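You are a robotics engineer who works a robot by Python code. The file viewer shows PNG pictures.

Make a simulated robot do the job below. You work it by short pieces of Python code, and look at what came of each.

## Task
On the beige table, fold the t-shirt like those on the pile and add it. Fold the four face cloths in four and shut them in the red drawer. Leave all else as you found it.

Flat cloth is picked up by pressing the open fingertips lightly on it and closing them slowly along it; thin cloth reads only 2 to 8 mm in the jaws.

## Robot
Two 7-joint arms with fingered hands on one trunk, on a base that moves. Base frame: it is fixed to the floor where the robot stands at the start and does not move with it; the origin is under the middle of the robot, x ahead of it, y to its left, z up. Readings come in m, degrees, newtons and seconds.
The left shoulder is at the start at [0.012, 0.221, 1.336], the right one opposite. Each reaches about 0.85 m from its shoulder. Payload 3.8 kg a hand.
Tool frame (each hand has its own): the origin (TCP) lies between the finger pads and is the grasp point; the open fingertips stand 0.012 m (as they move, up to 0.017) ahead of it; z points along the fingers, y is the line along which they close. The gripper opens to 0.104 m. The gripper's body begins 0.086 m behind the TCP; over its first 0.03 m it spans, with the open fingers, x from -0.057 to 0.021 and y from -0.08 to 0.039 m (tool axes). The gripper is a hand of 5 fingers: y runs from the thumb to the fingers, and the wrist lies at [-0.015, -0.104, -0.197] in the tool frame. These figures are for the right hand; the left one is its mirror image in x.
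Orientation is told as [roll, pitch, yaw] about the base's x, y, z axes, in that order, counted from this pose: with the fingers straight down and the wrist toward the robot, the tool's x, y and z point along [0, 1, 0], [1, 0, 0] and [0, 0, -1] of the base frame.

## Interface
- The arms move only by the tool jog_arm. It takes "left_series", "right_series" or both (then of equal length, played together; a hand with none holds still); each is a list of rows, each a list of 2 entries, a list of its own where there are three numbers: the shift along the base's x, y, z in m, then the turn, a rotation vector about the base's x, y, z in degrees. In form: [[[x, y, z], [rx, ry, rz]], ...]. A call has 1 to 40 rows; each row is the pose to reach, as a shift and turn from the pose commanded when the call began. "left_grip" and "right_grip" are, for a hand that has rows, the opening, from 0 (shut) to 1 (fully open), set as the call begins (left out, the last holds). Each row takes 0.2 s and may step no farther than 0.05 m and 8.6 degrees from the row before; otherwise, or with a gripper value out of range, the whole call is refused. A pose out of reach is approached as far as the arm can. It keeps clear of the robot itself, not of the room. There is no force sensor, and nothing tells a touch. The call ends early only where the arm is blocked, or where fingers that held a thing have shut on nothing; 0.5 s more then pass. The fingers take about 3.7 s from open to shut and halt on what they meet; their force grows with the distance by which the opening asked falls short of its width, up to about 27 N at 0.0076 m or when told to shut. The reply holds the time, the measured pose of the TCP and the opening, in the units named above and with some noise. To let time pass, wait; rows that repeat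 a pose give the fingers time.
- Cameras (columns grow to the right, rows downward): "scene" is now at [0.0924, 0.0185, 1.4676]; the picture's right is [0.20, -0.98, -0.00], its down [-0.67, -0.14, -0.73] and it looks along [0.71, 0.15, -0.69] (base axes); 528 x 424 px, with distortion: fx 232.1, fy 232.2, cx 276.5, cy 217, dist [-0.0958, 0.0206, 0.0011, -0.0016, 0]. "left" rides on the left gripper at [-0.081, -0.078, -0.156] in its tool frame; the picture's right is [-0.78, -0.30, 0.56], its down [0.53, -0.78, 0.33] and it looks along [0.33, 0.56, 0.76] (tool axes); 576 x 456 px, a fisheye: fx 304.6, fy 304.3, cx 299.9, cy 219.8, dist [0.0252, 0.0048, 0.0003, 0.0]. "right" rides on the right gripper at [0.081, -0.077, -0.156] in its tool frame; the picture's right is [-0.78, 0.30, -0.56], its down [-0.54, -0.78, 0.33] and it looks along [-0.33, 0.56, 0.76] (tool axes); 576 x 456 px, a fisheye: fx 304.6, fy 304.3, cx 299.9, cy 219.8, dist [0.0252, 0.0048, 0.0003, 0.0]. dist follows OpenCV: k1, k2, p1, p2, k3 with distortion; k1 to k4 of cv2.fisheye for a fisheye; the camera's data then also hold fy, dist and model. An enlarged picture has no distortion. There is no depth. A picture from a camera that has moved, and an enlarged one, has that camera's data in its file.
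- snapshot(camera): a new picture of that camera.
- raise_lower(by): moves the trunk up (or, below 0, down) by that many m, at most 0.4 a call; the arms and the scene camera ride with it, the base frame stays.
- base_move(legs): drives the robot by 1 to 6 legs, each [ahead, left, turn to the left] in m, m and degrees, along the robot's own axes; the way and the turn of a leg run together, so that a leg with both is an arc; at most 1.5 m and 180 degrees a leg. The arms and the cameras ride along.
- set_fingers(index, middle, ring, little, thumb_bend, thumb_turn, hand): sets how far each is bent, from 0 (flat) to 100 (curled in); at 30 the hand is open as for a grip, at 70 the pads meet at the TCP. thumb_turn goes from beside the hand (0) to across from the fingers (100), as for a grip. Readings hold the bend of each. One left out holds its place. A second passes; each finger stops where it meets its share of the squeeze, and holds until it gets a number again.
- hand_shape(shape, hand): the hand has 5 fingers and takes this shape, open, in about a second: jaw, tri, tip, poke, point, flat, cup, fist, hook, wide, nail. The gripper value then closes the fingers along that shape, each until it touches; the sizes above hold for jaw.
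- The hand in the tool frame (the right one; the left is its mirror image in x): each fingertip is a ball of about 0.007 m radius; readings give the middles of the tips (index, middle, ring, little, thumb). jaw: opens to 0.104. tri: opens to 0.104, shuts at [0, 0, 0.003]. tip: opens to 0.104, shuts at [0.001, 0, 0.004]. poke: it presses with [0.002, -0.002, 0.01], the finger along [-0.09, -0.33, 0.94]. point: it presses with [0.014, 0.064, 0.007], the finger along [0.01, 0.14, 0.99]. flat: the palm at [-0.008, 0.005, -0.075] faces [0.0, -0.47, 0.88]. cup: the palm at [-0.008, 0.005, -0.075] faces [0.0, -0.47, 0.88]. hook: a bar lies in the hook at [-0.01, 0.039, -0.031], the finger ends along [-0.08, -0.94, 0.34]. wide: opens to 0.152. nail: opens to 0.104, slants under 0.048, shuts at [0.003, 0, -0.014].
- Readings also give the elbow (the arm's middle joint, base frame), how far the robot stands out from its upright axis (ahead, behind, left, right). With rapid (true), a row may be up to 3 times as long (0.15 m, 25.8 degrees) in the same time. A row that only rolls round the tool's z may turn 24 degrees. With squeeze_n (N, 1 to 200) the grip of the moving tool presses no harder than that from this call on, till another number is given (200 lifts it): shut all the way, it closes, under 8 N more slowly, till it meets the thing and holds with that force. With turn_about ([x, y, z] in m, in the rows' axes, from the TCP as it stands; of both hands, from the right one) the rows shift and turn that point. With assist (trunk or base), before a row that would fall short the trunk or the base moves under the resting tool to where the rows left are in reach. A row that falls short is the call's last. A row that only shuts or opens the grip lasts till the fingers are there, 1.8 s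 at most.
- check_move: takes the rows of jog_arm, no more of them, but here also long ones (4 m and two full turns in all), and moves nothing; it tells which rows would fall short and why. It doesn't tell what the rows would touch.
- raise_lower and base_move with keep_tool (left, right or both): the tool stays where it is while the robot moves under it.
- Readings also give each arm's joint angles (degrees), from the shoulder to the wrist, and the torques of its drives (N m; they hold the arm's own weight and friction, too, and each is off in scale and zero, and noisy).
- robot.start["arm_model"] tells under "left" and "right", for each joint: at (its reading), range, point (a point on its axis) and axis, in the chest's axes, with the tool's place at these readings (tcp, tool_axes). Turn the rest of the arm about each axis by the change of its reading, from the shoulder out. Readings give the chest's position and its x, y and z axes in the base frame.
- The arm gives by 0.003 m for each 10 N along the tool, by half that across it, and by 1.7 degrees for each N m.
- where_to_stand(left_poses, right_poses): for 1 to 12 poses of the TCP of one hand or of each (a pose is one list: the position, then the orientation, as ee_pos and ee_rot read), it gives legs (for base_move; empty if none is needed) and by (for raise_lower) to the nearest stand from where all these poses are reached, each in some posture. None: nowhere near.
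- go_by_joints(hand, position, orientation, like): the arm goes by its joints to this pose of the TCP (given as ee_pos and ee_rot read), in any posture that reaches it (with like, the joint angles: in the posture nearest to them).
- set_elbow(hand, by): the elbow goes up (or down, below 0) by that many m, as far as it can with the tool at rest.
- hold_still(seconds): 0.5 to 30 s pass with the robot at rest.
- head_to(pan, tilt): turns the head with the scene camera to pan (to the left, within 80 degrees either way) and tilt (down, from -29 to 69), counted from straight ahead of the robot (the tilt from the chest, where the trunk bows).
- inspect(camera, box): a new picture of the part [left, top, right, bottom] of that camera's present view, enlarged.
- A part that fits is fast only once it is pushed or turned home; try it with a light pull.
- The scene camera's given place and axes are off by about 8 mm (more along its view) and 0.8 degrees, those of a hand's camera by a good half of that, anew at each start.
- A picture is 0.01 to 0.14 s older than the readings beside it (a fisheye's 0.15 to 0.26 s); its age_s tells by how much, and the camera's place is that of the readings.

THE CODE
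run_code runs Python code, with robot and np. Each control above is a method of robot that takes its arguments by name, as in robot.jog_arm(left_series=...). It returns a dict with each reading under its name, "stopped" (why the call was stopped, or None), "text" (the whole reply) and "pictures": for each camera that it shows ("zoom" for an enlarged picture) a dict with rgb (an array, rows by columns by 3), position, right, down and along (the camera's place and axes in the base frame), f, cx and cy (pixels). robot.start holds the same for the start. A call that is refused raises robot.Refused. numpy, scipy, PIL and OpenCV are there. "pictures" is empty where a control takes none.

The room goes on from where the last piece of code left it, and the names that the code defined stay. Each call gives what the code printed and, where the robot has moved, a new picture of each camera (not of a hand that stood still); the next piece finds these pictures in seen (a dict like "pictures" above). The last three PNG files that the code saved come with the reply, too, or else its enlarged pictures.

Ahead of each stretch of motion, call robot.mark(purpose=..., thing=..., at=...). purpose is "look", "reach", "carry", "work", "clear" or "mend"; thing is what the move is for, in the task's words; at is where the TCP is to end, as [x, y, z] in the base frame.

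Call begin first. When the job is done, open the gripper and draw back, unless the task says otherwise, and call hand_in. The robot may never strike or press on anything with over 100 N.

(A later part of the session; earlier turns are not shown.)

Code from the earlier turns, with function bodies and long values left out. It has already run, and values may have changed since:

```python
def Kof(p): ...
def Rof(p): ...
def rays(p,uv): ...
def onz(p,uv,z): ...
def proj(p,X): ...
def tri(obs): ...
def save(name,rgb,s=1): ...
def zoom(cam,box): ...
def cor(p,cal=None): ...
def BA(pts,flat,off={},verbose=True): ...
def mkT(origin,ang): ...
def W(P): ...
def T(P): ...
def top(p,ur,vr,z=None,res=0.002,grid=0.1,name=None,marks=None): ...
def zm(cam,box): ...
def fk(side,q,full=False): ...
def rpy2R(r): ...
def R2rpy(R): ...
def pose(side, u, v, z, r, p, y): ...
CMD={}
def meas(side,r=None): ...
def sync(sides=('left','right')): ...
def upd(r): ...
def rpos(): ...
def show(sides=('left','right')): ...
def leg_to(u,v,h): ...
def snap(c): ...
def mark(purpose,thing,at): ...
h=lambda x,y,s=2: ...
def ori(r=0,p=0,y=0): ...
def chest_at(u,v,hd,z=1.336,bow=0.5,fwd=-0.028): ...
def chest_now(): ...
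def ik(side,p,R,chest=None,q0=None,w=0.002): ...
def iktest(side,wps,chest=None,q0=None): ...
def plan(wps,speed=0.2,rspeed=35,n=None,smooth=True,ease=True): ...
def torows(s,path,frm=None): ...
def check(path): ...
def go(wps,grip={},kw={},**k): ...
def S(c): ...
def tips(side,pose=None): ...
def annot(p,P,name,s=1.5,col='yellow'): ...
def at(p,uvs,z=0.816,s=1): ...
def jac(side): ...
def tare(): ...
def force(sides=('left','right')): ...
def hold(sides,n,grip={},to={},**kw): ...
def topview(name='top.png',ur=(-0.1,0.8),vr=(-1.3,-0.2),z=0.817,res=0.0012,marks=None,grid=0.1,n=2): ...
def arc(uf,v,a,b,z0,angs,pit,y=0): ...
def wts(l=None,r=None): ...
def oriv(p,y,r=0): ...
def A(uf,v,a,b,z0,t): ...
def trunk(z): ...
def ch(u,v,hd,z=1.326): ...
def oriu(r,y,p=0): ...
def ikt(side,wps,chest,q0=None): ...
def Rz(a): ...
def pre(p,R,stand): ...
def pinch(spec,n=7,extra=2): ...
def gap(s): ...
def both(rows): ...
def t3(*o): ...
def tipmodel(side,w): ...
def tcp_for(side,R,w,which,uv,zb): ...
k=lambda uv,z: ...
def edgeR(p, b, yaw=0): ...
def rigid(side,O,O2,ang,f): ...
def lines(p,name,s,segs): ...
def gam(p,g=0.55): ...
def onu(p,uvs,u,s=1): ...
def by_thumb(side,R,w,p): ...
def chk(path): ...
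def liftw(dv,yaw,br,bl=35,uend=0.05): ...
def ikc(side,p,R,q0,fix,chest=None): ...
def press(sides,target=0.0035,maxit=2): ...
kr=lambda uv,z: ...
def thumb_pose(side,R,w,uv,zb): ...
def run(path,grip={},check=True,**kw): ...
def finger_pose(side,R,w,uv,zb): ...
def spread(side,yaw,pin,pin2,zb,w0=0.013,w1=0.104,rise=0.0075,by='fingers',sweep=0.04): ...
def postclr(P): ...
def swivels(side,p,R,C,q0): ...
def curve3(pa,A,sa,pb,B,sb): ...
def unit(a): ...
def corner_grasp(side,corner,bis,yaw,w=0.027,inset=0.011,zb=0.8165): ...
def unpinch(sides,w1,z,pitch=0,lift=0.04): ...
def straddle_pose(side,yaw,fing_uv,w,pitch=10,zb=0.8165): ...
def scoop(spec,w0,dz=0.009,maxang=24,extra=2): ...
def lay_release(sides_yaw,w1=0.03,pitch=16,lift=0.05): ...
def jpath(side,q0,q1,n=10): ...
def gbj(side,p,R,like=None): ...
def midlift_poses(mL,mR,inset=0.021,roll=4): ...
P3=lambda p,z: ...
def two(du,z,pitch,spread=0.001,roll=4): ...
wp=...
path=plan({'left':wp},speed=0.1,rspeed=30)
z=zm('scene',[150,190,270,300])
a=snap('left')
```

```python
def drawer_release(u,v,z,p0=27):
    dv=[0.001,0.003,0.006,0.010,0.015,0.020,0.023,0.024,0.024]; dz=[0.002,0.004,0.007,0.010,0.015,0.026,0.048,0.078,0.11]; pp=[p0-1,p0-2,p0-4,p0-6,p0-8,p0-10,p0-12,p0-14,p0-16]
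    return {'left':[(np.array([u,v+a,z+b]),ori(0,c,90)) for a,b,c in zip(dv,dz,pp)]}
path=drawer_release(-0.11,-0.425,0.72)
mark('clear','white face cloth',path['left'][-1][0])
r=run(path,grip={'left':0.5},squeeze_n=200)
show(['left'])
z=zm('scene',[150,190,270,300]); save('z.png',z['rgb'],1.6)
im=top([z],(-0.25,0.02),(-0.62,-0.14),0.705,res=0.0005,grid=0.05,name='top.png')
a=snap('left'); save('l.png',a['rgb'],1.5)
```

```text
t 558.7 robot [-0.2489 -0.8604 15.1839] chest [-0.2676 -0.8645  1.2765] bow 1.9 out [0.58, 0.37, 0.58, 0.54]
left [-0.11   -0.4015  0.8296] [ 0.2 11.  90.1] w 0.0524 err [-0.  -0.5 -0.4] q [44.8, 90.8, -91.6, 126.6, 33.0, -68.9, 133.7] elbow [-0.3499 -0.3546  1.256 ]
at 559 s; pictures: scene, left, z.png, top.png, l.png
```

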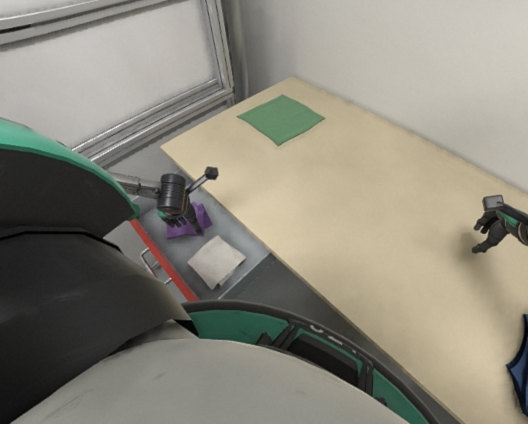

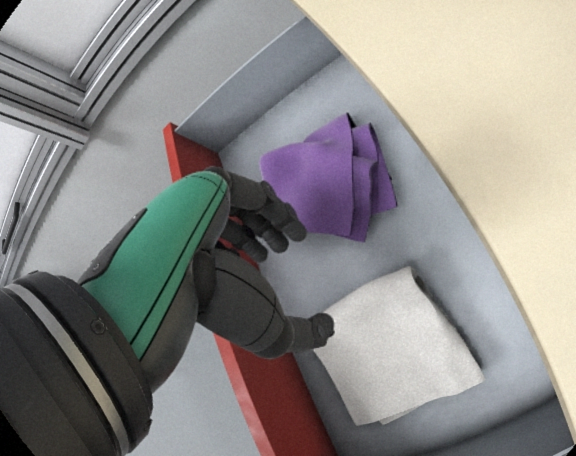

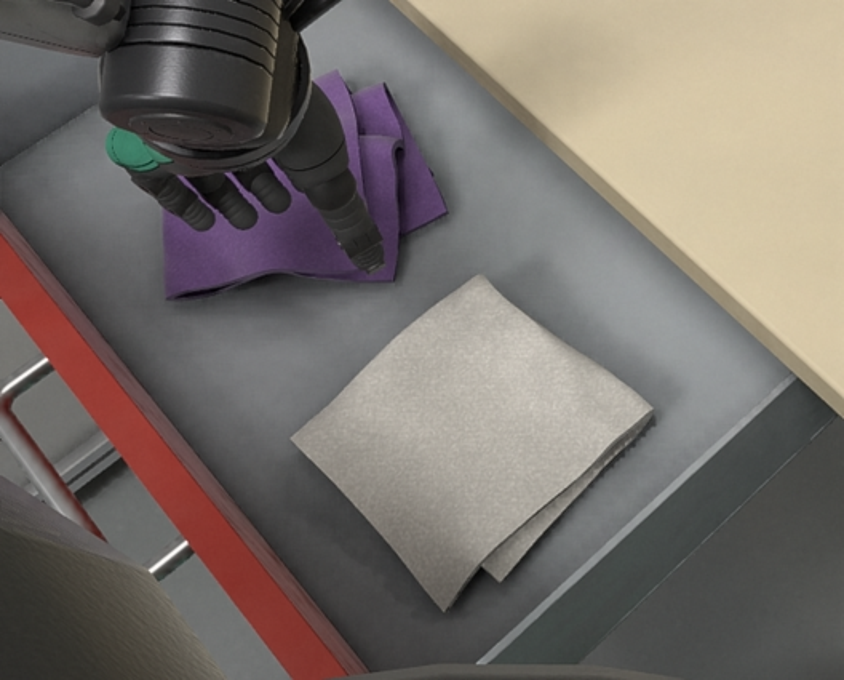

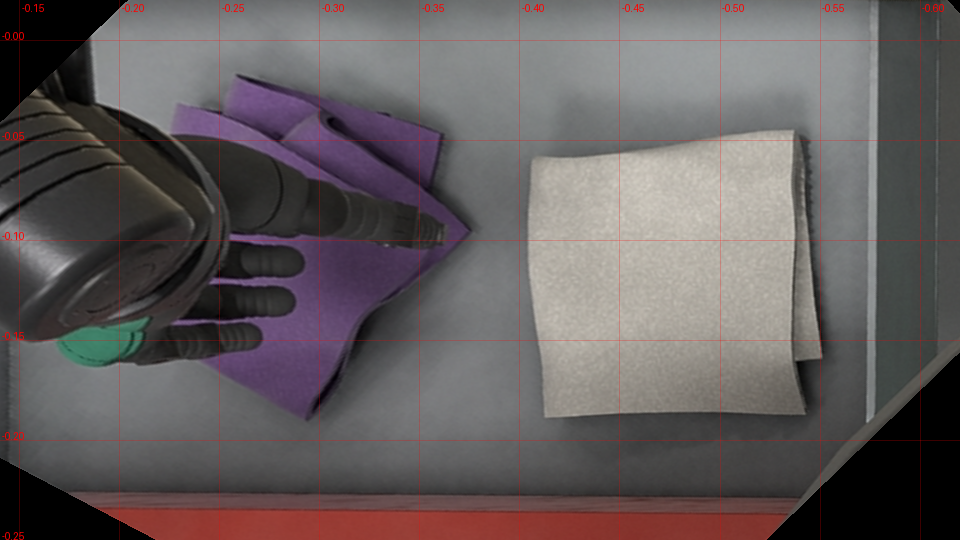

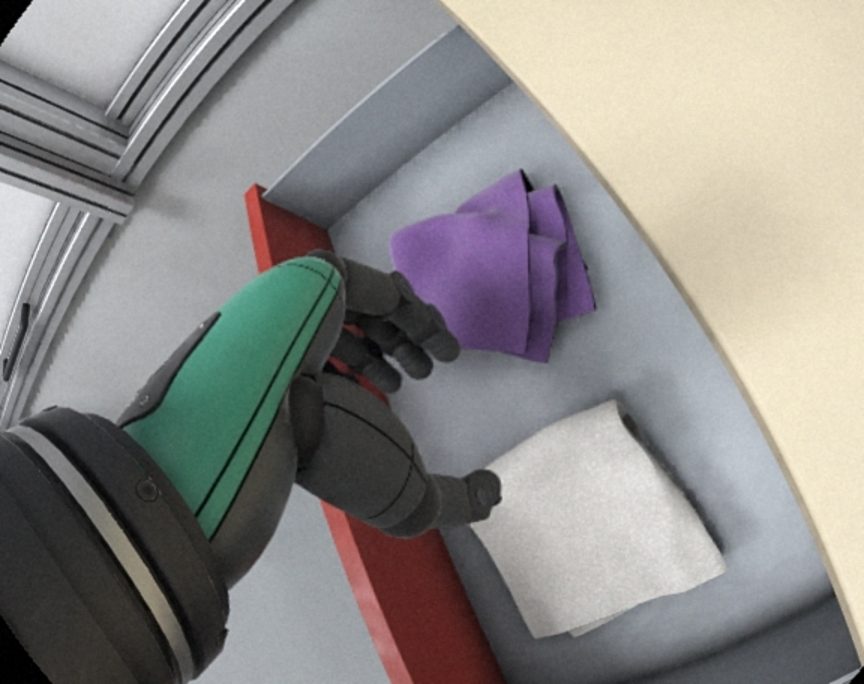

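```python
Rg=ori(0,0,28)
for w_ in (0.052,0.075,0.1):
    pg=finger_pose('left',Rg,w_,(0.343,-0.308),0.8185)
    print(w_,pg)
    pg=np.array(pg if not isinstance(pg,tuple) else pg[0])
    wp=[(np.array([-0.07,-0.39,0.885]),ori(0,8,80)),(np.array([0.08,-0.37,0.895]),ori(0,3,52)),(np.array([0.24,-0.35,0.87]),ori(0,0,32)),(pg+[0,0,0.015],Rg),(pg,Rg)]
    path=plan({'left':wp},speed=0.2,rspeed=38); print(len(path['left']),chk(path))
ikt('left',wp,chest_now())
```

```text
0.052 [ 0.315  -0.3257  0.8295]
14 ['left hand would fall short: row 14 (row 14: the arm is stretched; short by 0.008 m and 0.0 degrees; the last pose is in reach with the trunk moved by ']
0.075 [ 0.3049 -0.3311  0.8295]
13 ['every row is in reach']
0.1 [ 0.2938 -0.337   0.8295]
13 ['every row is in reach']
  l [-0.07  -0.39   0.885] err 0mm 0deg [ 50  93 -86 130  36 -72 120] elb [-0.36 -0.36  1.27] wr [-0.1  -0.46  1.09]
  l [ 0.08  -0.37   0.895] err 0mm 0deg [ 58  76 -83 110  36 -63  89] elb [-0.28 -0.35  1.22] wr [ 0.01 -0.43  1.1 ]
  l [ 0.24 -0.35  0.87] err 0mm 0deg [ 65  51 -84  71  47 -44  56] elb [-0.16 -0.39  1.18] wr [ 0.14 -0.39  1.07]
  l [ 0.294 -0.337  0.844] err 0mm 0deg [ 65  35 -81  42  59 -36  34] elb [-0.1  -0.44  1.16] wr [ 0.19 -0.37  1.04]
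  l [ 0.294 -0.337  0.83 ] err 0mm 0deg [ 64  32 -81  38  60 -34  32] elb [-0.1  -0.45  1.16] wr [ 0.19 -0.37  1.03]
at 559 s; pictures: scene
```

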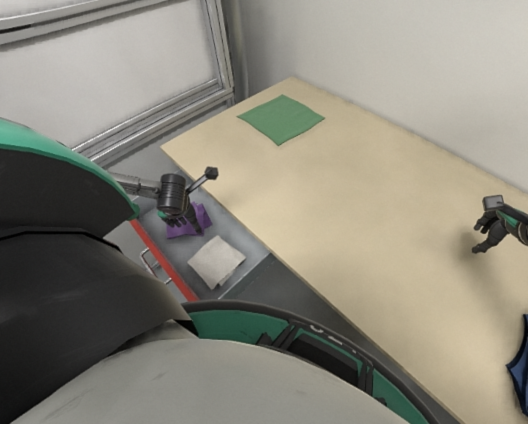

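```python
Rg=ori(0,1.5,28)
pg=np.array(finger_pose('left',Rg,0.085,(0.343,-0.306),0.8185)); print(pg)
wp=[(np.array([-0.07,-0.39,0.885]),ori(0,8,80)),(np.array([0.08,-0.37,0.895]),ori(0,3,52)),(np.array([0.24,-0.35,0.87]),ori(0,1,32)),(pg+[0,0,0.015],Rg),(pg,Rg)]
path=plan({'left':wp},speed=0.2,rspeed=38)
path['left']=path['left'][:-1]+[(pg+[0,0,0.005],Rg),(pg,Rg)]
mark('reach','green face cloth',pg)
r=run(path,grip={'left':0.82})
show(['left']); print(tips('left'))
```

```text
[ 0.3006 -0.3314  0.8308]
t 561.8 robot [-0.249  -0.8604 15.1839] chest [-0.268  -0.8647  1.2767] bow 1.9 out [0.74, 0.37, 0.43, 0.54]
left [ 0.3012 -0.3325  0.8316] [ 0.4  1.2 28.2] w 0.0846 err [ 0.7 -1.1  0.8] q [65.1, 27.1, -79.4, 28.4, 65.4, -34.3, 23.3] elbow [-0.0794 -0.4715  1.1569]
[[ 0.3475 -0.3136  0.8268]
 [ 0.3384 -0.2995  0.8268]
 [ 0.3321 -0.2842  0.8312]
 [ 0.3262 -0.2708  0.8471]
 [ 0.256  -0.3568  0.8296]]
at 562 s; pictures: scene, left
```

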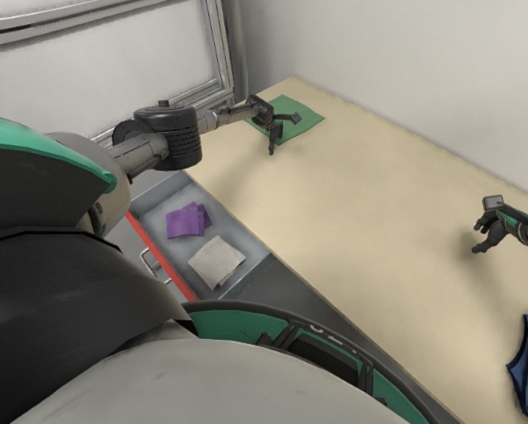

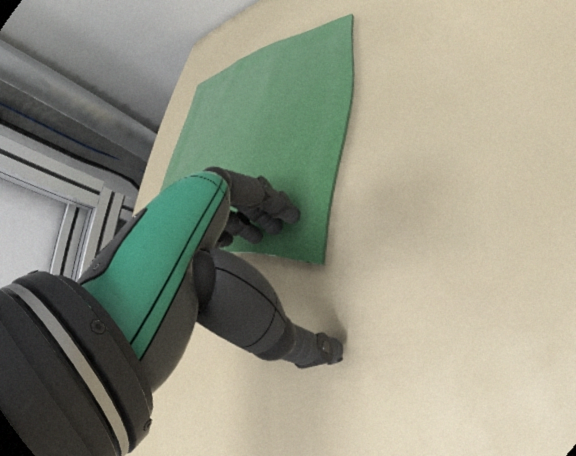

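```python
zz=0.829
wp=[(np.array([0.235,-0.51,zz]),ori(0,1.5,32)),(np.array([0.16,-0.66,zz]),ori(0,1.5,34)),(np.array([0.055,-0.785,zz]),ori(0,1.5,33))]
path=plan({'left':wp},speed=0.15)
path['left']=[(np.array([pg[0],pg[1],zz]),Rg)]+[(np.array([p[0],p[1],zz]),R) for p,R in path['left']]
print(chk(path))
mark('carry','green face cloth',wp[-1][0])
r=run(path)
show(['left'])
topview(ur=(-0.1,0.5),vr=(-1.0,-0.3),res=0.0008,grid=0.05)
```

```text
['every row is in reach']
t 566.3 robot [-0.2489 -0.8604 15.1839] chest [-0.268  -0.8647  1.2765] bow 1.9 out [0.58, 0.37, 0.35, 0.54]
left [ 0.0569 -0.7856  0.8325] [-0.1  0.2 33.4] w 0.0856 err [ 1.9 -0.6  3.5] q [49.6, 20.8, -98.8, 111.7, 10.5, -99.9, 112.9] elbow [-0.1095 -0.5124  1.0809]
at 566 s; pictures: scene, left, top.png
```

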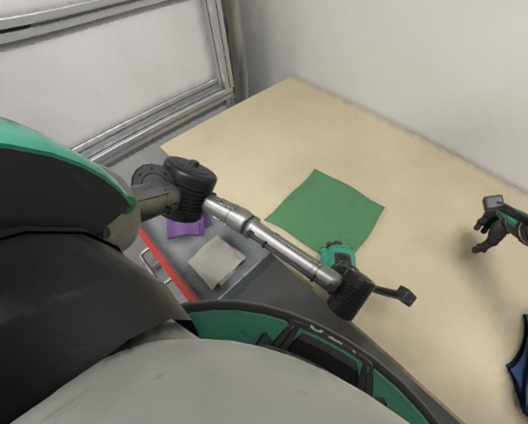

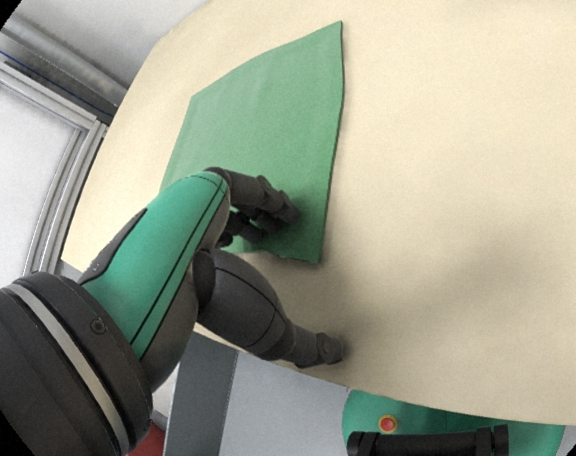

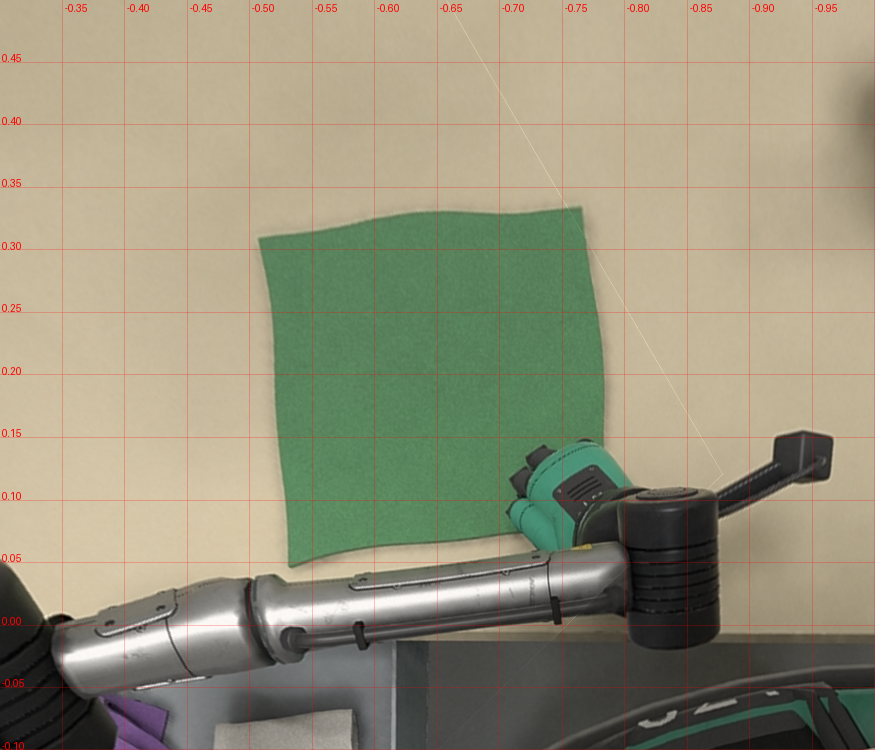

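```python
a=snap('left'); print(at(a,[(320,262),(341,21),(191,96)],0.8185))
mL=(0.178,-0.521); mR=(0.2035,-0.783)
pL,pR,yw,RLl,RRr=midlift_poses(mL,mR,inset=0.022)
print(pL,pR,yw)
def approach_mid(wL,wR,zL=0.8305,zR=0.8305,lift_first=True,speed=0.18):
    wL=wL+[(P3(pL,0.858),RLl),(P3(pL,0.845),RLl),(P3(pL,zL),RLl)]
    wR=wR+[(P3(pR,0.862),RRr),(P3(pR,0.845),RRr),(P3(pR,zR),RRr)]
    path=plan({'left':wL,'right':wR},speed=speed)
    pl=path['left']; pr=path['right']
    pl=pl[:-1]+[(P3(pL,0.836),RLl),pl[-1]]; pr=pr[:-1]+[(P3(pR,0.836),RRr),pr[-1]]
    if lift_first:
        pl=[(CMD['left'][0]+[0,0,0.01],CMD['left'][1])]+pl; pr=[CMD['right']]+pr
    return {'left':pl,'right':pr}
path=approach_mid([(np.array([0.062,-0.765,0.857]),ori(0,1,30)),(np.array([0.13,-0.62,0.87]),ori(-3,0,12))],[(np.array([0.305,-0.965,0.925]),ori(1,0,9)),(np.array([0.25,-0.86,0.895]),ori(3,0,7))])
print(len(path['left']),chk(path))
for (a_,Ra),(b_,_) in zip(path['left'],path['right']): print(np.round(a_,3),round(np.degrees(np.arctan2(Ra[1,1],Ra[0,1]))),np.round(b_,3))
```

```text
[[ 0.0703 -0.7887  0.8185]
 [ 0.3294 -0.7691  0.8185]
 [ 0.3092 -0.5102  0.8185]]
[ 0.1801 -0.5429] [ 0.2014 -0.7611] 5.558988707113463
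13 ['every row is in reach']
[ 0.055 -0.785  0.839] 33 [ 0.32 -0.99  0.93]
[ 0.058 -0.776  0.846] 32 [ 0.312 -0.978  0.928]
[ 0.067 -0.753  0.86 ] 28 [ 0.299 -0.954  0.922]
[ 0.079 -0.724  0.864] 24 [ 0.287 -0.932  0.917]
[ 0.094 -0.69   0.867] 21 [ 0.276 -0.911  0.911]
[ 0.111 -0.656  0.869] 17 [ 0.265 -0.889  0.904]
[ 0.127 -0.626  0.87 ] 13 [ 0.253 -0.866  0.897]
[ 0.144 -0.597  0.869] 11 [ 0.237 -0.835  0.889]
[ 0.163 -0.568  0.867] 9 [ 0.218 -0.796  0.882]
[ 0.177 -0.547  0.862] 7 [ 0.204 -0.767  0.871]
[ 0.18  -0.543  0.847] 6 [ 0.201 -0.761  0.848]
[ 0.18  -0.543  0.836] 6 [ 0.201 -0.761  0.836]
[ 0.18  -0.543  0.83 ] 6 [ 0.201 -0.761  0.83 ]
at 566 s; pictures: scene
```

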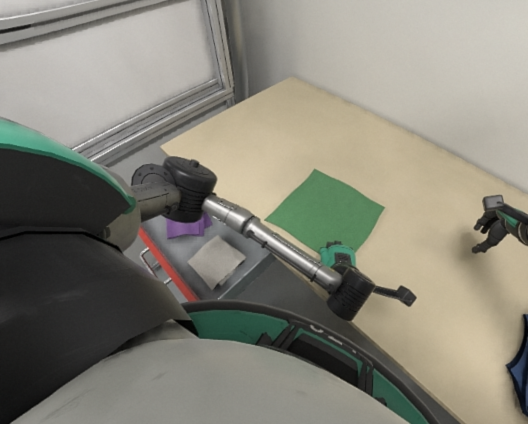

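```python
pL,pR,yw,RLl,RRr=midlift_poses((0.178-0.003,-0.521),(0.2015-0.003,-0.783),inset=0.022)
path=approach_mid([(np.array([0.062,-0.765,0.857]),ori(0,1,30)),(np.array([0.13,-0.62,0.87]),ori(-3,0,12))],[(np.array([0.305,-0.965,0.925]),ori(1,0,9)),(np.array([0.25,-0.86,0.895]),ori(3,0,7))])
mark('reach','green face cloth',P3(pL,0.8305))
r=run(path,grip={'left':0.5,'right':0.5})
show()
eL=meas('left')[0][2]-0.8305 if isinstance(meas('left'),tuple) else None
print(eL)
```

```text
t 569.4 robot [-0.2489 -0.8604 15.1839] chest [-0.2681 -0.865   1.2767] bow 1.9 out [0.56, 0.37, 0.51, 0.38]
left [ 0.1769 -0.5444  0.8321] [-4.1 -0.2  5.4] w 0.0515 err [-0.  -1.4  1.6] q [64.6, 54.5, -97.8, 98.4, 32.7, -36.9, 65.3] elbow [-0.1824 -0.3828  1.1832]
right [ 0.1971 -0.7621  0.8326] [ 4.3 -0.2  5.4] w 0.052 err [ 0.6 -1.   2.1] q [31.7, 23.4, -63.4, 98.5, 2.4, -76.7, 75.6] elbow [-0.0015 -1.1157  1.041 ]
0.0015999999999999348
at 569 s; pictures: scene, right, left
```

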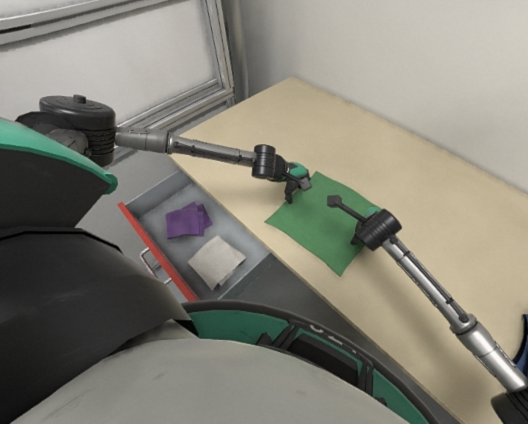

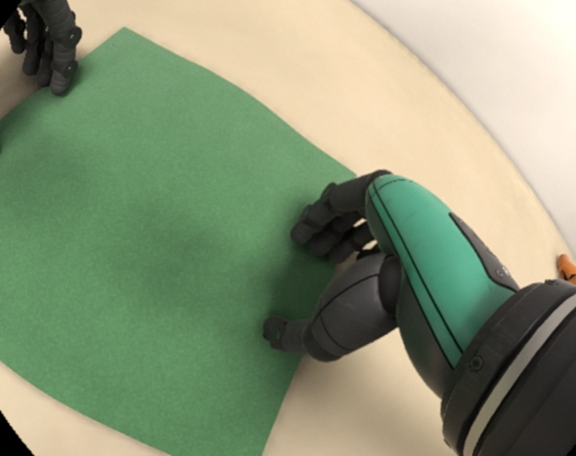

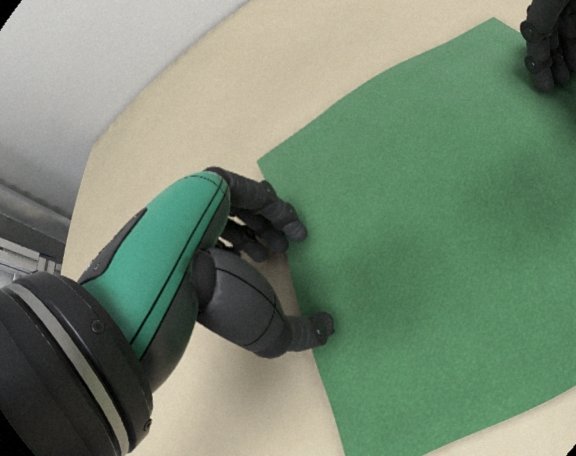

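```python
mark('work','green face cloth',P3(pL,0.83))
r=run({'left':[(P3(pL,0.8297),RLl)]*10,'right':[(P3(pR,0.8301),RRr)]*10},grip={'left':0.0,'right':0.0})
print(gap('left'),gap('right')); show()
topview(ur=(-0.05,0.4),vr=(-0.95,-0.4),res=0.0007,grid=0.05)
```

```text
[17.2 14.4 12. ] [16.8 16.  12. ]
t 573.9 robot [-0.2489 -0.8604 15.1839] chest [-0.2687 -0.8651  1.2766] bow 1.8 out [0.54, 0.37, 0.51, 0.38]
left [ 0.1777 -0.5446  0.833 ] [-3.8 -0.3  5.4] w 0.0 err [ 0.7 -1.7  3.3] q [64.6, 54.3, -97.6, 98.4, 32.6, -37.2, 65.2] elbow [-0.1815 -0.383   1.1831]
right [ 0.1966 -0.7625  0.8333] [ 4.3 -0.1  5.3] w 0.0 err [ 0.  -1.4  3.2] q [31.7, 23.4, -63.3, 98.6, 2.5, -76.8, 75.6] elbow [-0.0015 -1.1157  1.041 ]
at 574 s; pictures: scene, right, left, top.png
```

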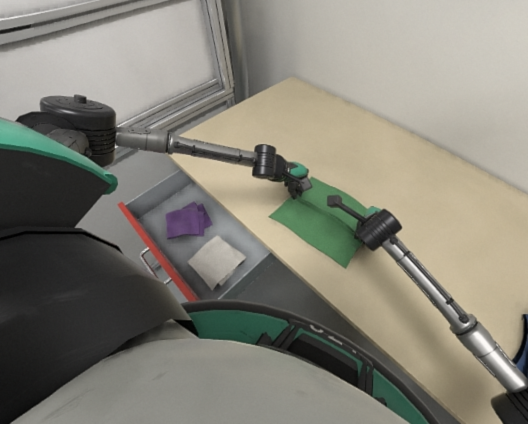

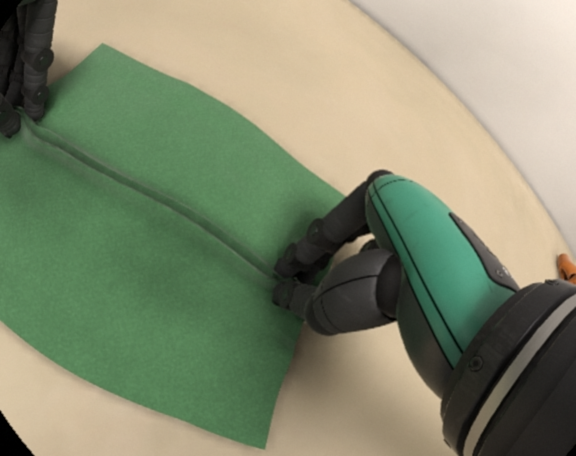

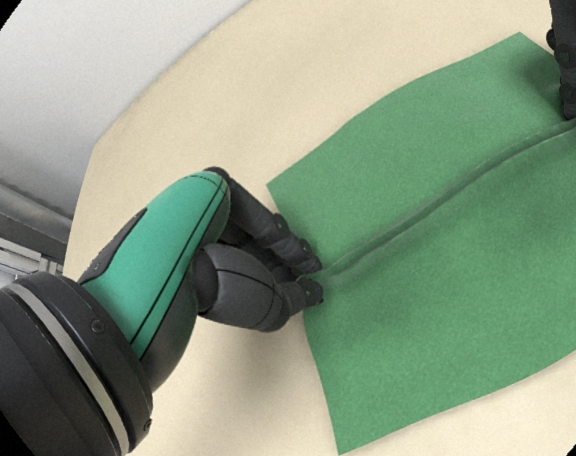

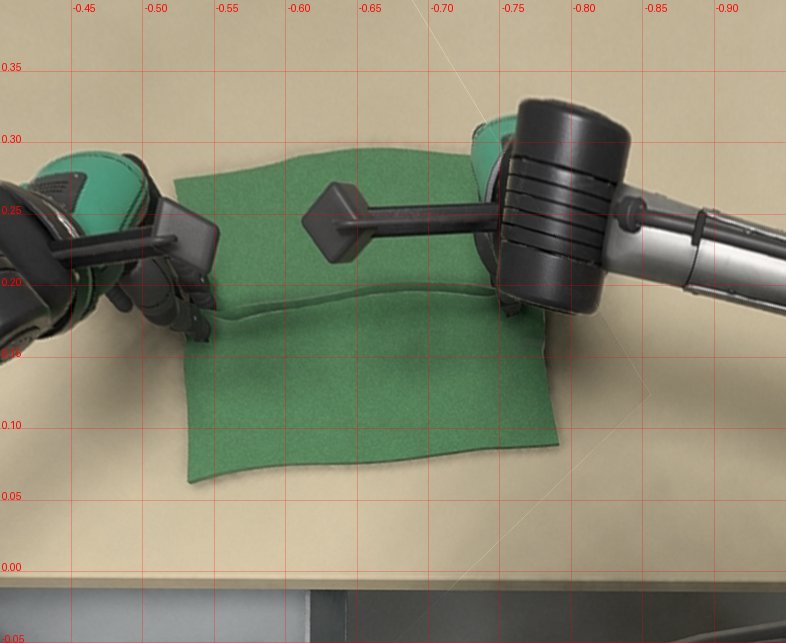

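```python
pr_=snap('right'); pl_=snap('left')
A=at(pr_,[(265,449),(102,43)],0.8185); B=at(pl_,[(267,185),(339,454),(520,32)],0.8185); print(A,B)
tl=tips('left'); tr=tips('right'); cl=(tl[0]+tl[1])/4+tl[4]/2; cr=(tr[0]+tr[1])/4+tr[4]/2
d=np.array([np.cos(np.radians(yw)),np.sin(np.radians(yw)),0])
print('left far/near',(B[0]-cl)@d,(B[1]-cl)@d,'right far/near',(B[2]-cr)@d,(A[0]-cr)@d)
```

```text
[[ 0.0911 -0.7911  0.8185]
 [ 0.2744 -0.5233  0.8185]] [[ 0.2733 -0.5261  0.8185]
 [ 0.066  -0.5342  0.8185]
 [ 0.2916 -0.7828  0.8185]]
left far/near 0.10102228666885796 -0.10618525957337367 right far/near 0.09675511021530261 -0.10365125667642433
at 574 s; pictures: none, as the robot has not moved
```

```python
def two(du,z,pitch,spread=0.001,roll=4):
    d=np.array([np.cos(np.radians(yw)),np.sin(np.radians(yw))]); n=np.array([-d[1],d[0]])
    return (P3(pL+du*d+spread*n,z),ori(-roll,pitch,yw)),(P3(pR+du*d-spread*n,z),ori(roll,pitch,yw))
ws=[two(0,0.86,0),two(0.025,0.92,-2),two(0.08,0.955,-5),two(0.135,0.952,-8)]
path=plan({'left':[a for a,b in ws],'right':[b for a,b in ws]},speed=0.11)
print(len(path['left']),chk(path))
mark('work','green face cloth',ws[-1][0][0])
r=run(path)
print(gap('left'),gap('right'))
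z=zm('scene',[270,120,430,260]); save('z.png',z['rgb'],1.5)
```

```text
11 ['every row is in reach']
[17.6 13.5 11.1] [16.2 16.2 11.4]
at 577 s; pictures: scene, right, left, z.png
```

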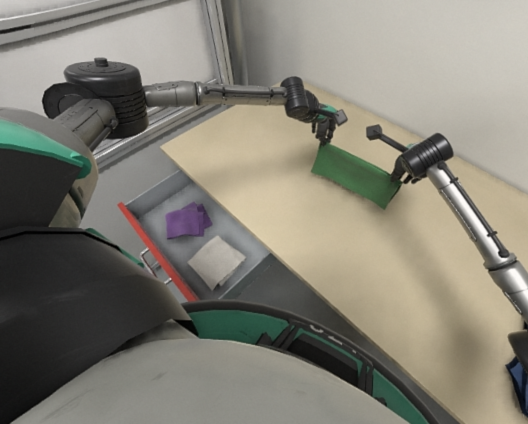

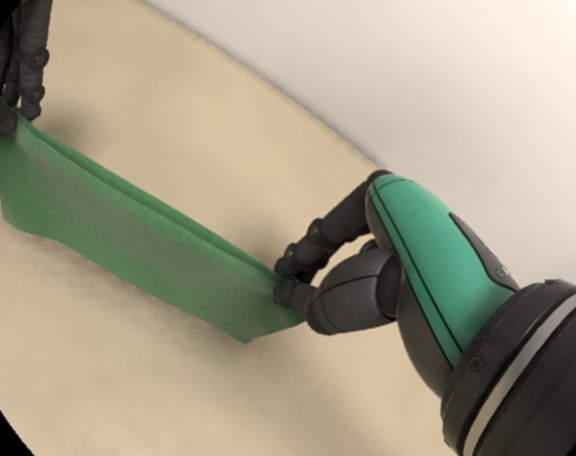

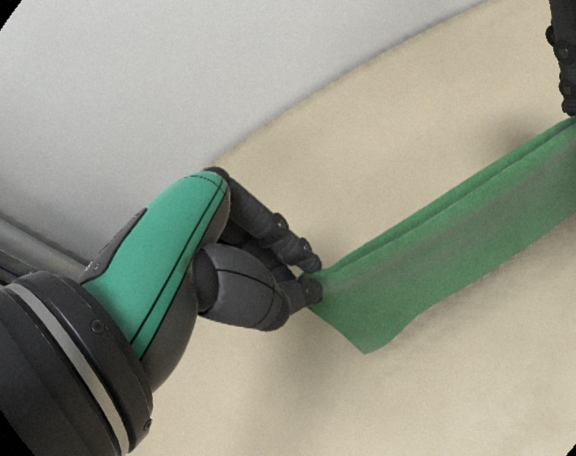

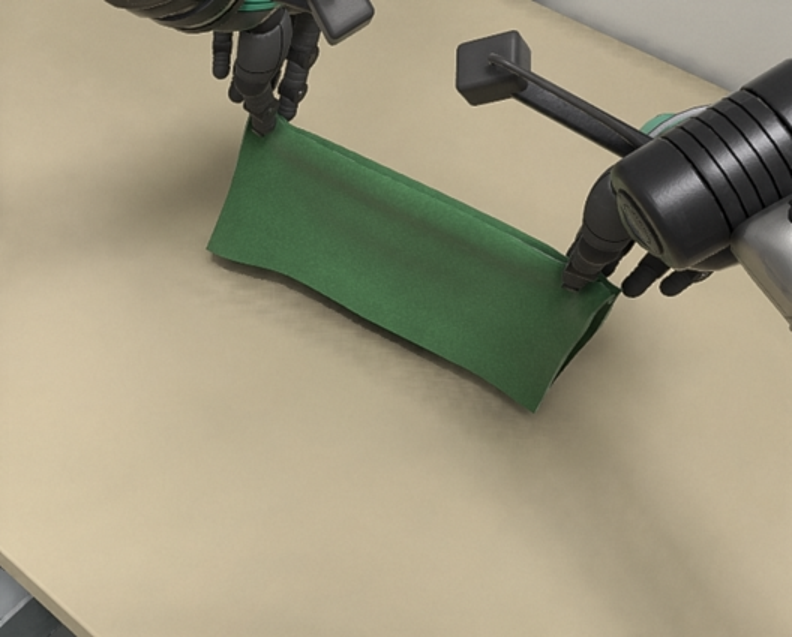

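```python
ws=[two(0.128,0.926,-10),two(0.097,0.90,-13),two(0.052,0.868,-16),two(0.005,0.845,-19),two(-0.02,0.838,-20)]
path=plan({'left':[a for a,b in ws],'right':[b for a,b in ws]},speed=0.1)
print(len(path['left']),chk(path))
mark('work','green face cloth',ws[-1][0][0])
r=run(path)
print(gap('left'),gap('right')); show()
topview(ur=(-0.05,0.4),vr=(-0.95,-0.4),res=0.0007,grid=0.05)
```

```text
12 ['every row is in reach']
[17.9 13.  10.4] [15.5 14.5  9.7]
t 582.0 robot [-0.2489 -0.8604 15.1839] chest [-0.2673 -0.8645  1.2768] bow 1.9 out [0.51, 0.37, 0.54, 0.39]
left [ 0.1571 -0.5442  0.8384] [ -3.9 -20.    5.3] w 0.0 err [ 0.1 -0.5  0.4] q [39.9, 61.9, -80.8, 107.5, -16.5, -33.9, 94.1] elbow [-0.2522 -0.3785  1.1499]
right [ 0.1769 -0.765   0.8384] [  4.2 -19.9   5.1] w 0.0 err [ 0.2 -1.1  0.4] q [24.5, 25.3, -70.7, 104.0, -27.0, -76.3, 88.3] elbow [-0.033  -1.1322  1.025 ]
at 582 s; pictures: scene, right, left, top.png
```

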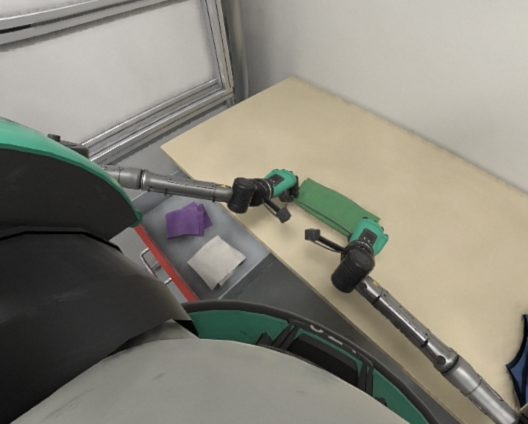

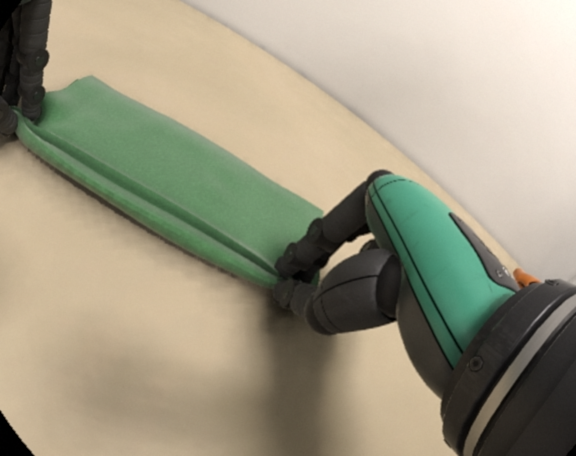

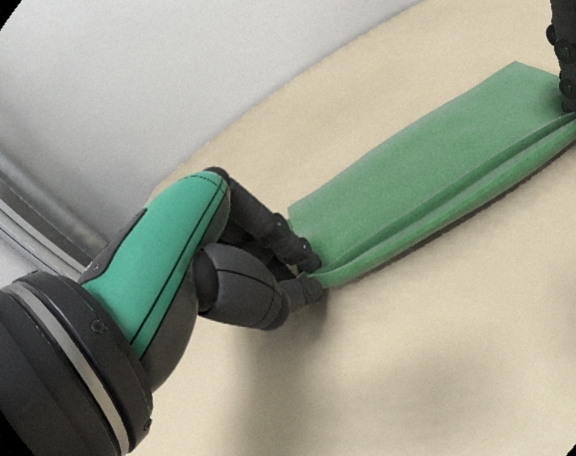

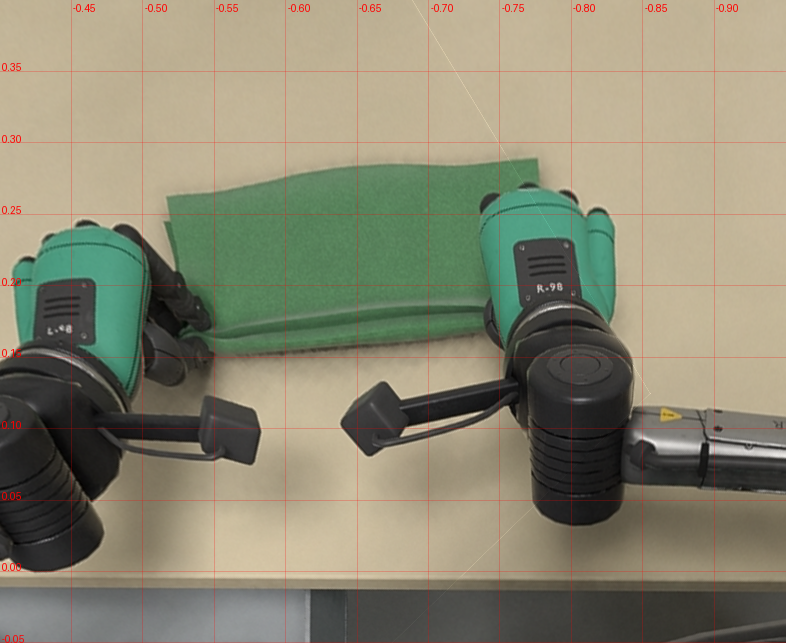

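```python
rel=[two(-0.022,0.8385,-19),two(-0.025,0.840,-18),two(-0.029,0.842,-17),two(-0.033,0.845,-16),two(-0.037,0.85,-14),two(-0.040,0.862,-11),two(-0.038,0.88,-7)]
path={'left':[a for a,b in rel],'right':[b for a,b in rel]}
mark('clear','green face cloth',path['left'][-1][0])
r=run(path,grip={'left':0.56,'right':0.5})
show()
topview(ur=(0.05,0.4),vr=(-0.9,-0.45),res=0.0006,grid=0.05)
```

```text
t 584.0 robot [-0.2489 -0.8604 15.1839] chest [-0.2678 -0.8644  1.2769] bow 1.9 out [0.52, 0.37, 0.54, 0.39]
left [ 0.1393 -0.5451  0.8797] [-3.8 -6.9  5.4] w 0.0587 err [ 0.3  0.2 -0.3] q [56.2, 66.3, -88.2, 115.2, 19.9, -40.5, 71.1] elbow [-0.2422 -0.363   1.192 ]
right [ 0.1582 -0.7664  0.8806] [ 4.2 -7.1  5.2] w 0.0522 err [-0.6 -0.9  0.6] q [27.0, 25.5, -64.1, 112.8, -8.1, -85.5, 77.6] elbow [-0.0197 -1.1305  1.0318]
at 584 s; pictures: scene, right, left, top.png
```

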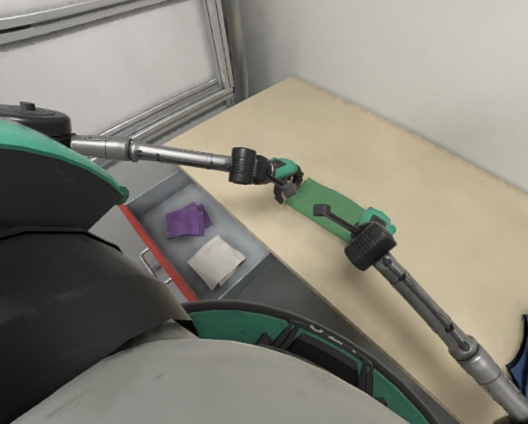

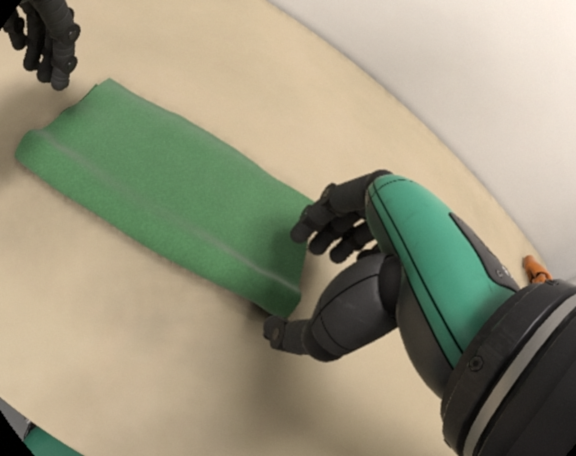

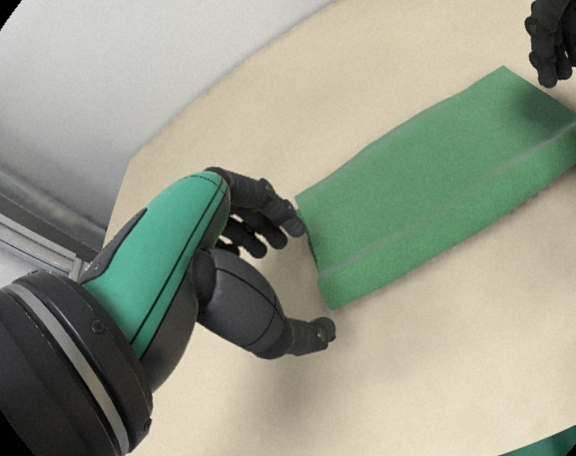

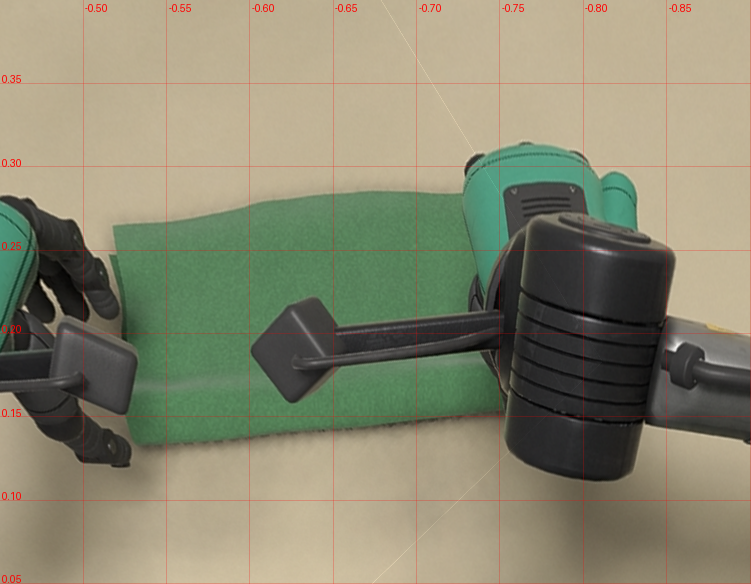

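```python
pr_=snap('right'); pl_=snap('left')
print(at(pr_,[(290,316),(110,79),(15,156)],0.825)); print(at(pl_,[(504,66),(333,308),(295,197)],0.824))
def approach_second(c2,yaw,wL0,wR):
    R2=ori(0,0,yaw)
    wL=wL0+[(P3(c2,0.858),R2),(P3(c2,0.8335),R2)]
    path=plan({'left':wL,'right':wR},speed=0.18,rspeed=40)
    pl=path['left'][:-1]+[(P3(c2,0.841),R2),(P3(c2,0.8335),R2)]; pr=path['right']+[path['right'][-1]]
    return {'left':pl,'right':pr},R2
c2=np.array([0.213,-0.656])
path,R2=approach_second(c2,94.5,[(np.array([0.16,-0.57,0.895]),ori(-2,-3,32)),(np.array([0.20,-0.635,0.882]),ori(0,0,78))],
   [(np.array([0.19,-0.84,0.905]),ori(3,-4,6)),(np.array([0.26,-0.95,0.925]),ori(1,-1,9)),(np.array([0.29,-0.985,0.93]),ori(0,0,10)),(np.array([0.295,-0.99,0.93]),ori(0,0,10))])
print(len(path['left']),chk(path))
```

```text
[[ 0.1585 -0.7903  0.825 ]
 [ 0.2594 -0.525   0.825 ]
 [ 0.1339 -0.5365  0.825 ]]
[[ 0.2834 -0.7805  0.824 ]
 [ 0.1343 -0.5385  0.824 ]
 [ 0.2601 -0.525   0.824 ]]
14 ['every row is in reach']
at 584 s; pictures: scene
```

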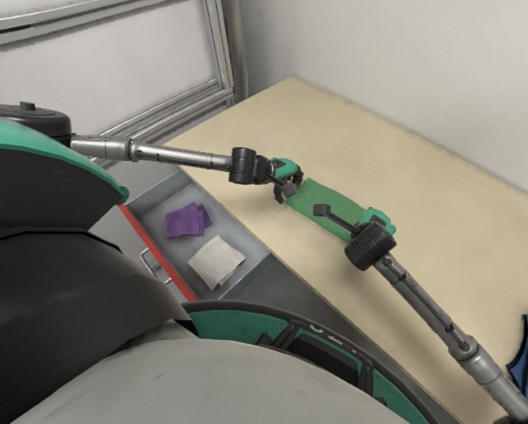

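```python
c2=np.array([0.214,-0.660])
path,R2=approach_second(c2,95,[(np.array([0.16,-0.57,0.895]),ori(-2,-3,32)),(np.array([0.20,-0.638,0.882]),ori(0,0,78))],
   [(np.array([0.19,-0.84,0.905]),ori(3,-4,6)),(np.array([0.26,-0.95,0.925]),ori(1,-1,9)),(np.array([0.29,-0.985,0.93]),ori(0,0,10)),(np.array([0.295,-0.99,0.93]),ori(0,0,10))])
mark('reach','green face cloth',P3(c2,0.8335))
r=run(path,grip={'left':0.56})
show(['left']); print(tips('left'))
```

```text
t 587.3 robot [-0.2489 -0.8604 15.1839] chest [-0.2679 -0.8648  1.2766] bow 1.9 out [0.55, 0.37, 0.35, 0.54]
left [ 0.2142 -0.6601  0.8349] [ 0.4  0.  95.1] w 0.0584 err [ 0.2 -0.1  1.4] q [54.0, 3.8, -73.9, 59.5, 24.0, -106.6, 130.9] elbow [-0.0578 -0.5866  1.1019]
[[ 0.2173 -0.6235  0.831 ]
 [ 0.2004 -0.6253  0.8311]
 [ 0.184  -0.6265  0.8348]
 [ 0.1689 -0.6253  0.8464]
 [ 0.2178 -0.6968  0.8324]]
at 587 s; pictures: scene, right, left
```

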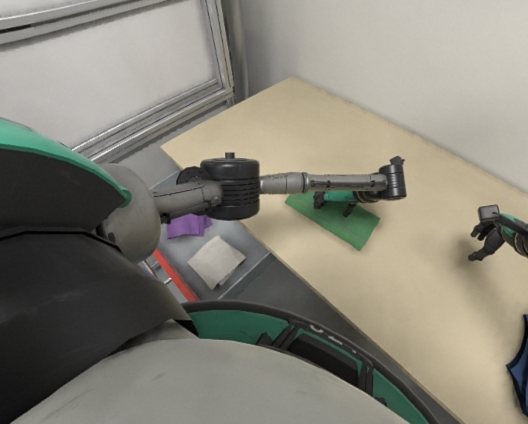

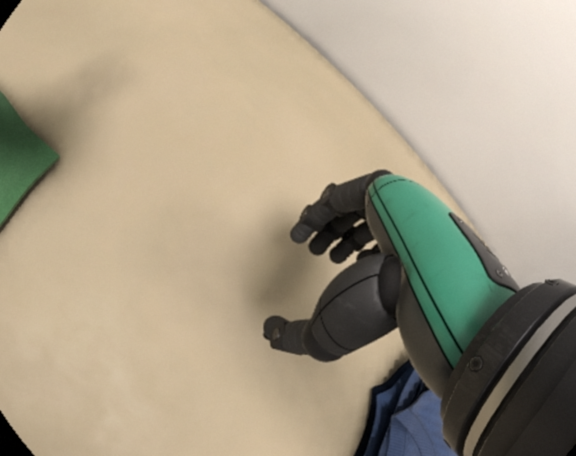

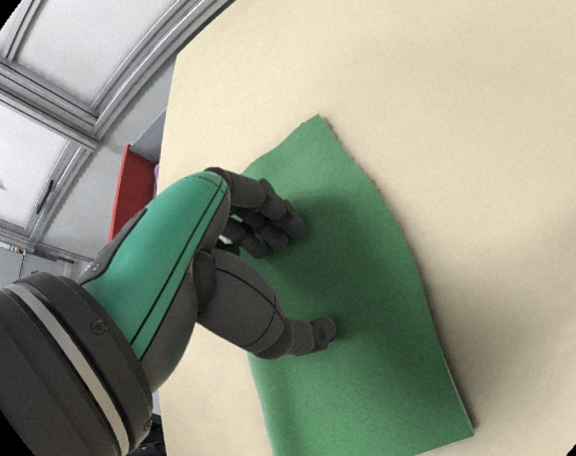

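```python
mark('work','green face cloth',P3(c2,0.8318))
r=run({'left':[(P3(c2,0.8318),R2)]*11},grip={'left':0.0})
print(gap('left')); show(['left']); print(tips('left'))
a=snap('left'); save('l.png',a['rgb'],1.5)
z=zm('scene',[275,165,395,265]); save('z.png',z['rgb'],1.5)
```

```text
[25.5 26.2 20.5]
t 590.0 robot [-0.2489 -0.8604 15.1839] chest [-0.2685 -0.8648  1.2765] bow 1.9 out [0.55, 0.37, 0.35, 0.54]
left [ 0.2152 -0.6592  0.8349] [ 0.2 -0.2 95.2] w 0.0053 err [1.2 0.8 3.1] q [54.0, 3.7, -73.8, 59.2, 23.8, -106.4, 131.0] elbow [-0.0578 -0.5866  1.1019]
[[ 0.2199 -0.651   0.8296]
 [ 0.2036 -0.6518  0.8302]
 [ 0.1866 -0.6591  0.8341]
 [ 0.1725 -0.6607  0.847 ]
 [ 0.2171 -0.6769  0.8312]]
at 590 s; pictures: scene, left, l.png, z.png
```

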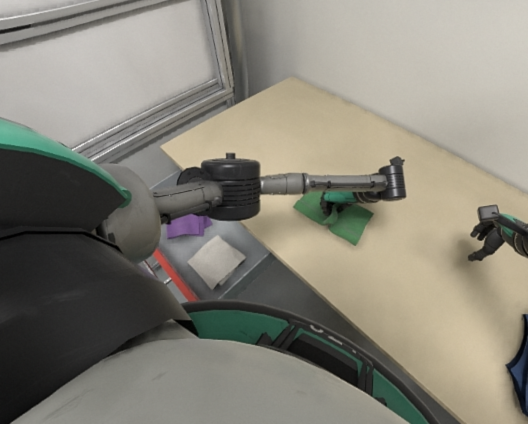

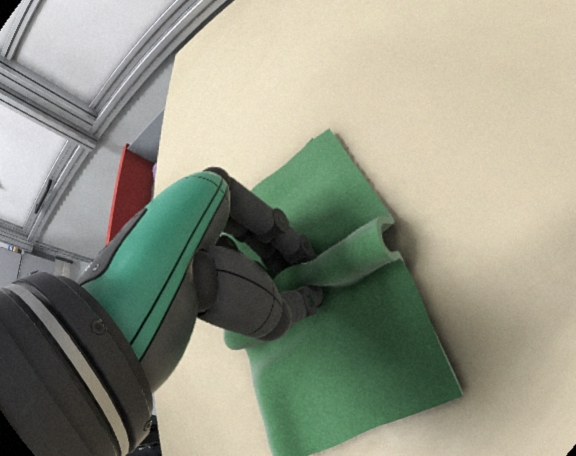

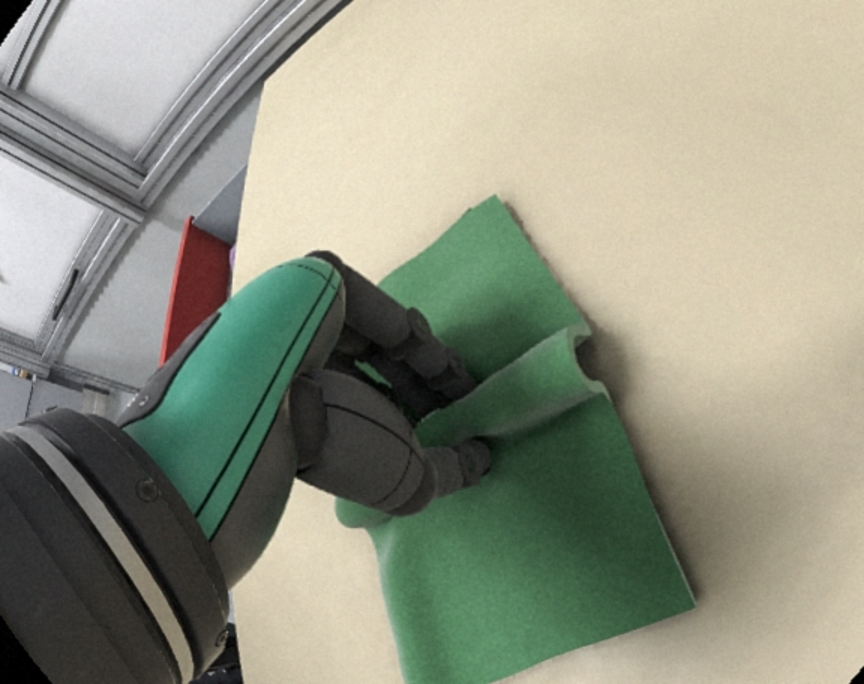

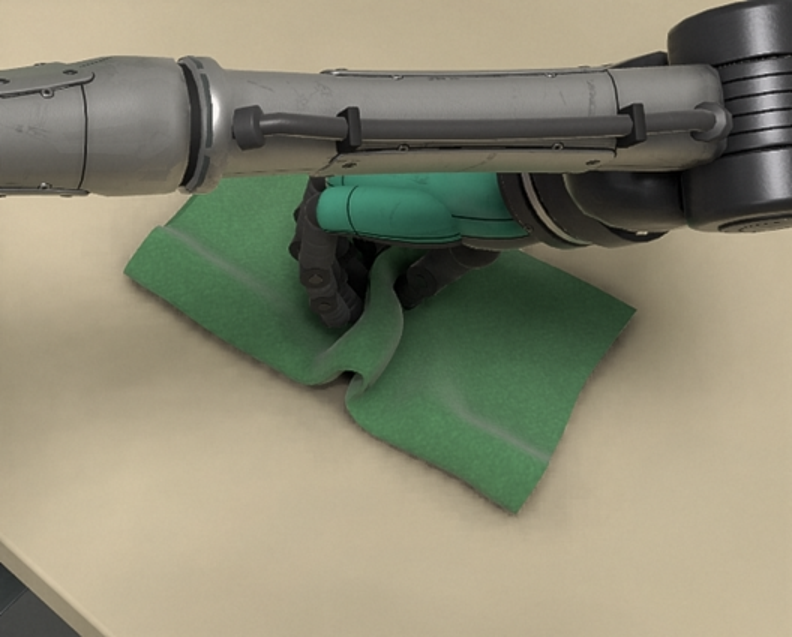

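```python
wp=[(P3(c2,0.87),R2),(np.array([0.205,-0.655,0.93]),ori(0,2,94)),(np.array([0.17,-0.62,0.965]),ori(0,6,90))]
path=plan({'left':wp},speed=0.12)
mark('work','green face cloth',wp[-1][0])
r=run(path,grip={'left':0.0},squeeze_n=10)
print(gap('left'))
z=zm('scene',[240,130,380,250]); save('z.png',z['rgb'],1.5)
a=snap('left'); save('l.png',a['rgb'],1.5)
```

```text
[19.4 20.3 16. ]
at 593 s; pictures: scene, left, z.png, l.png
```

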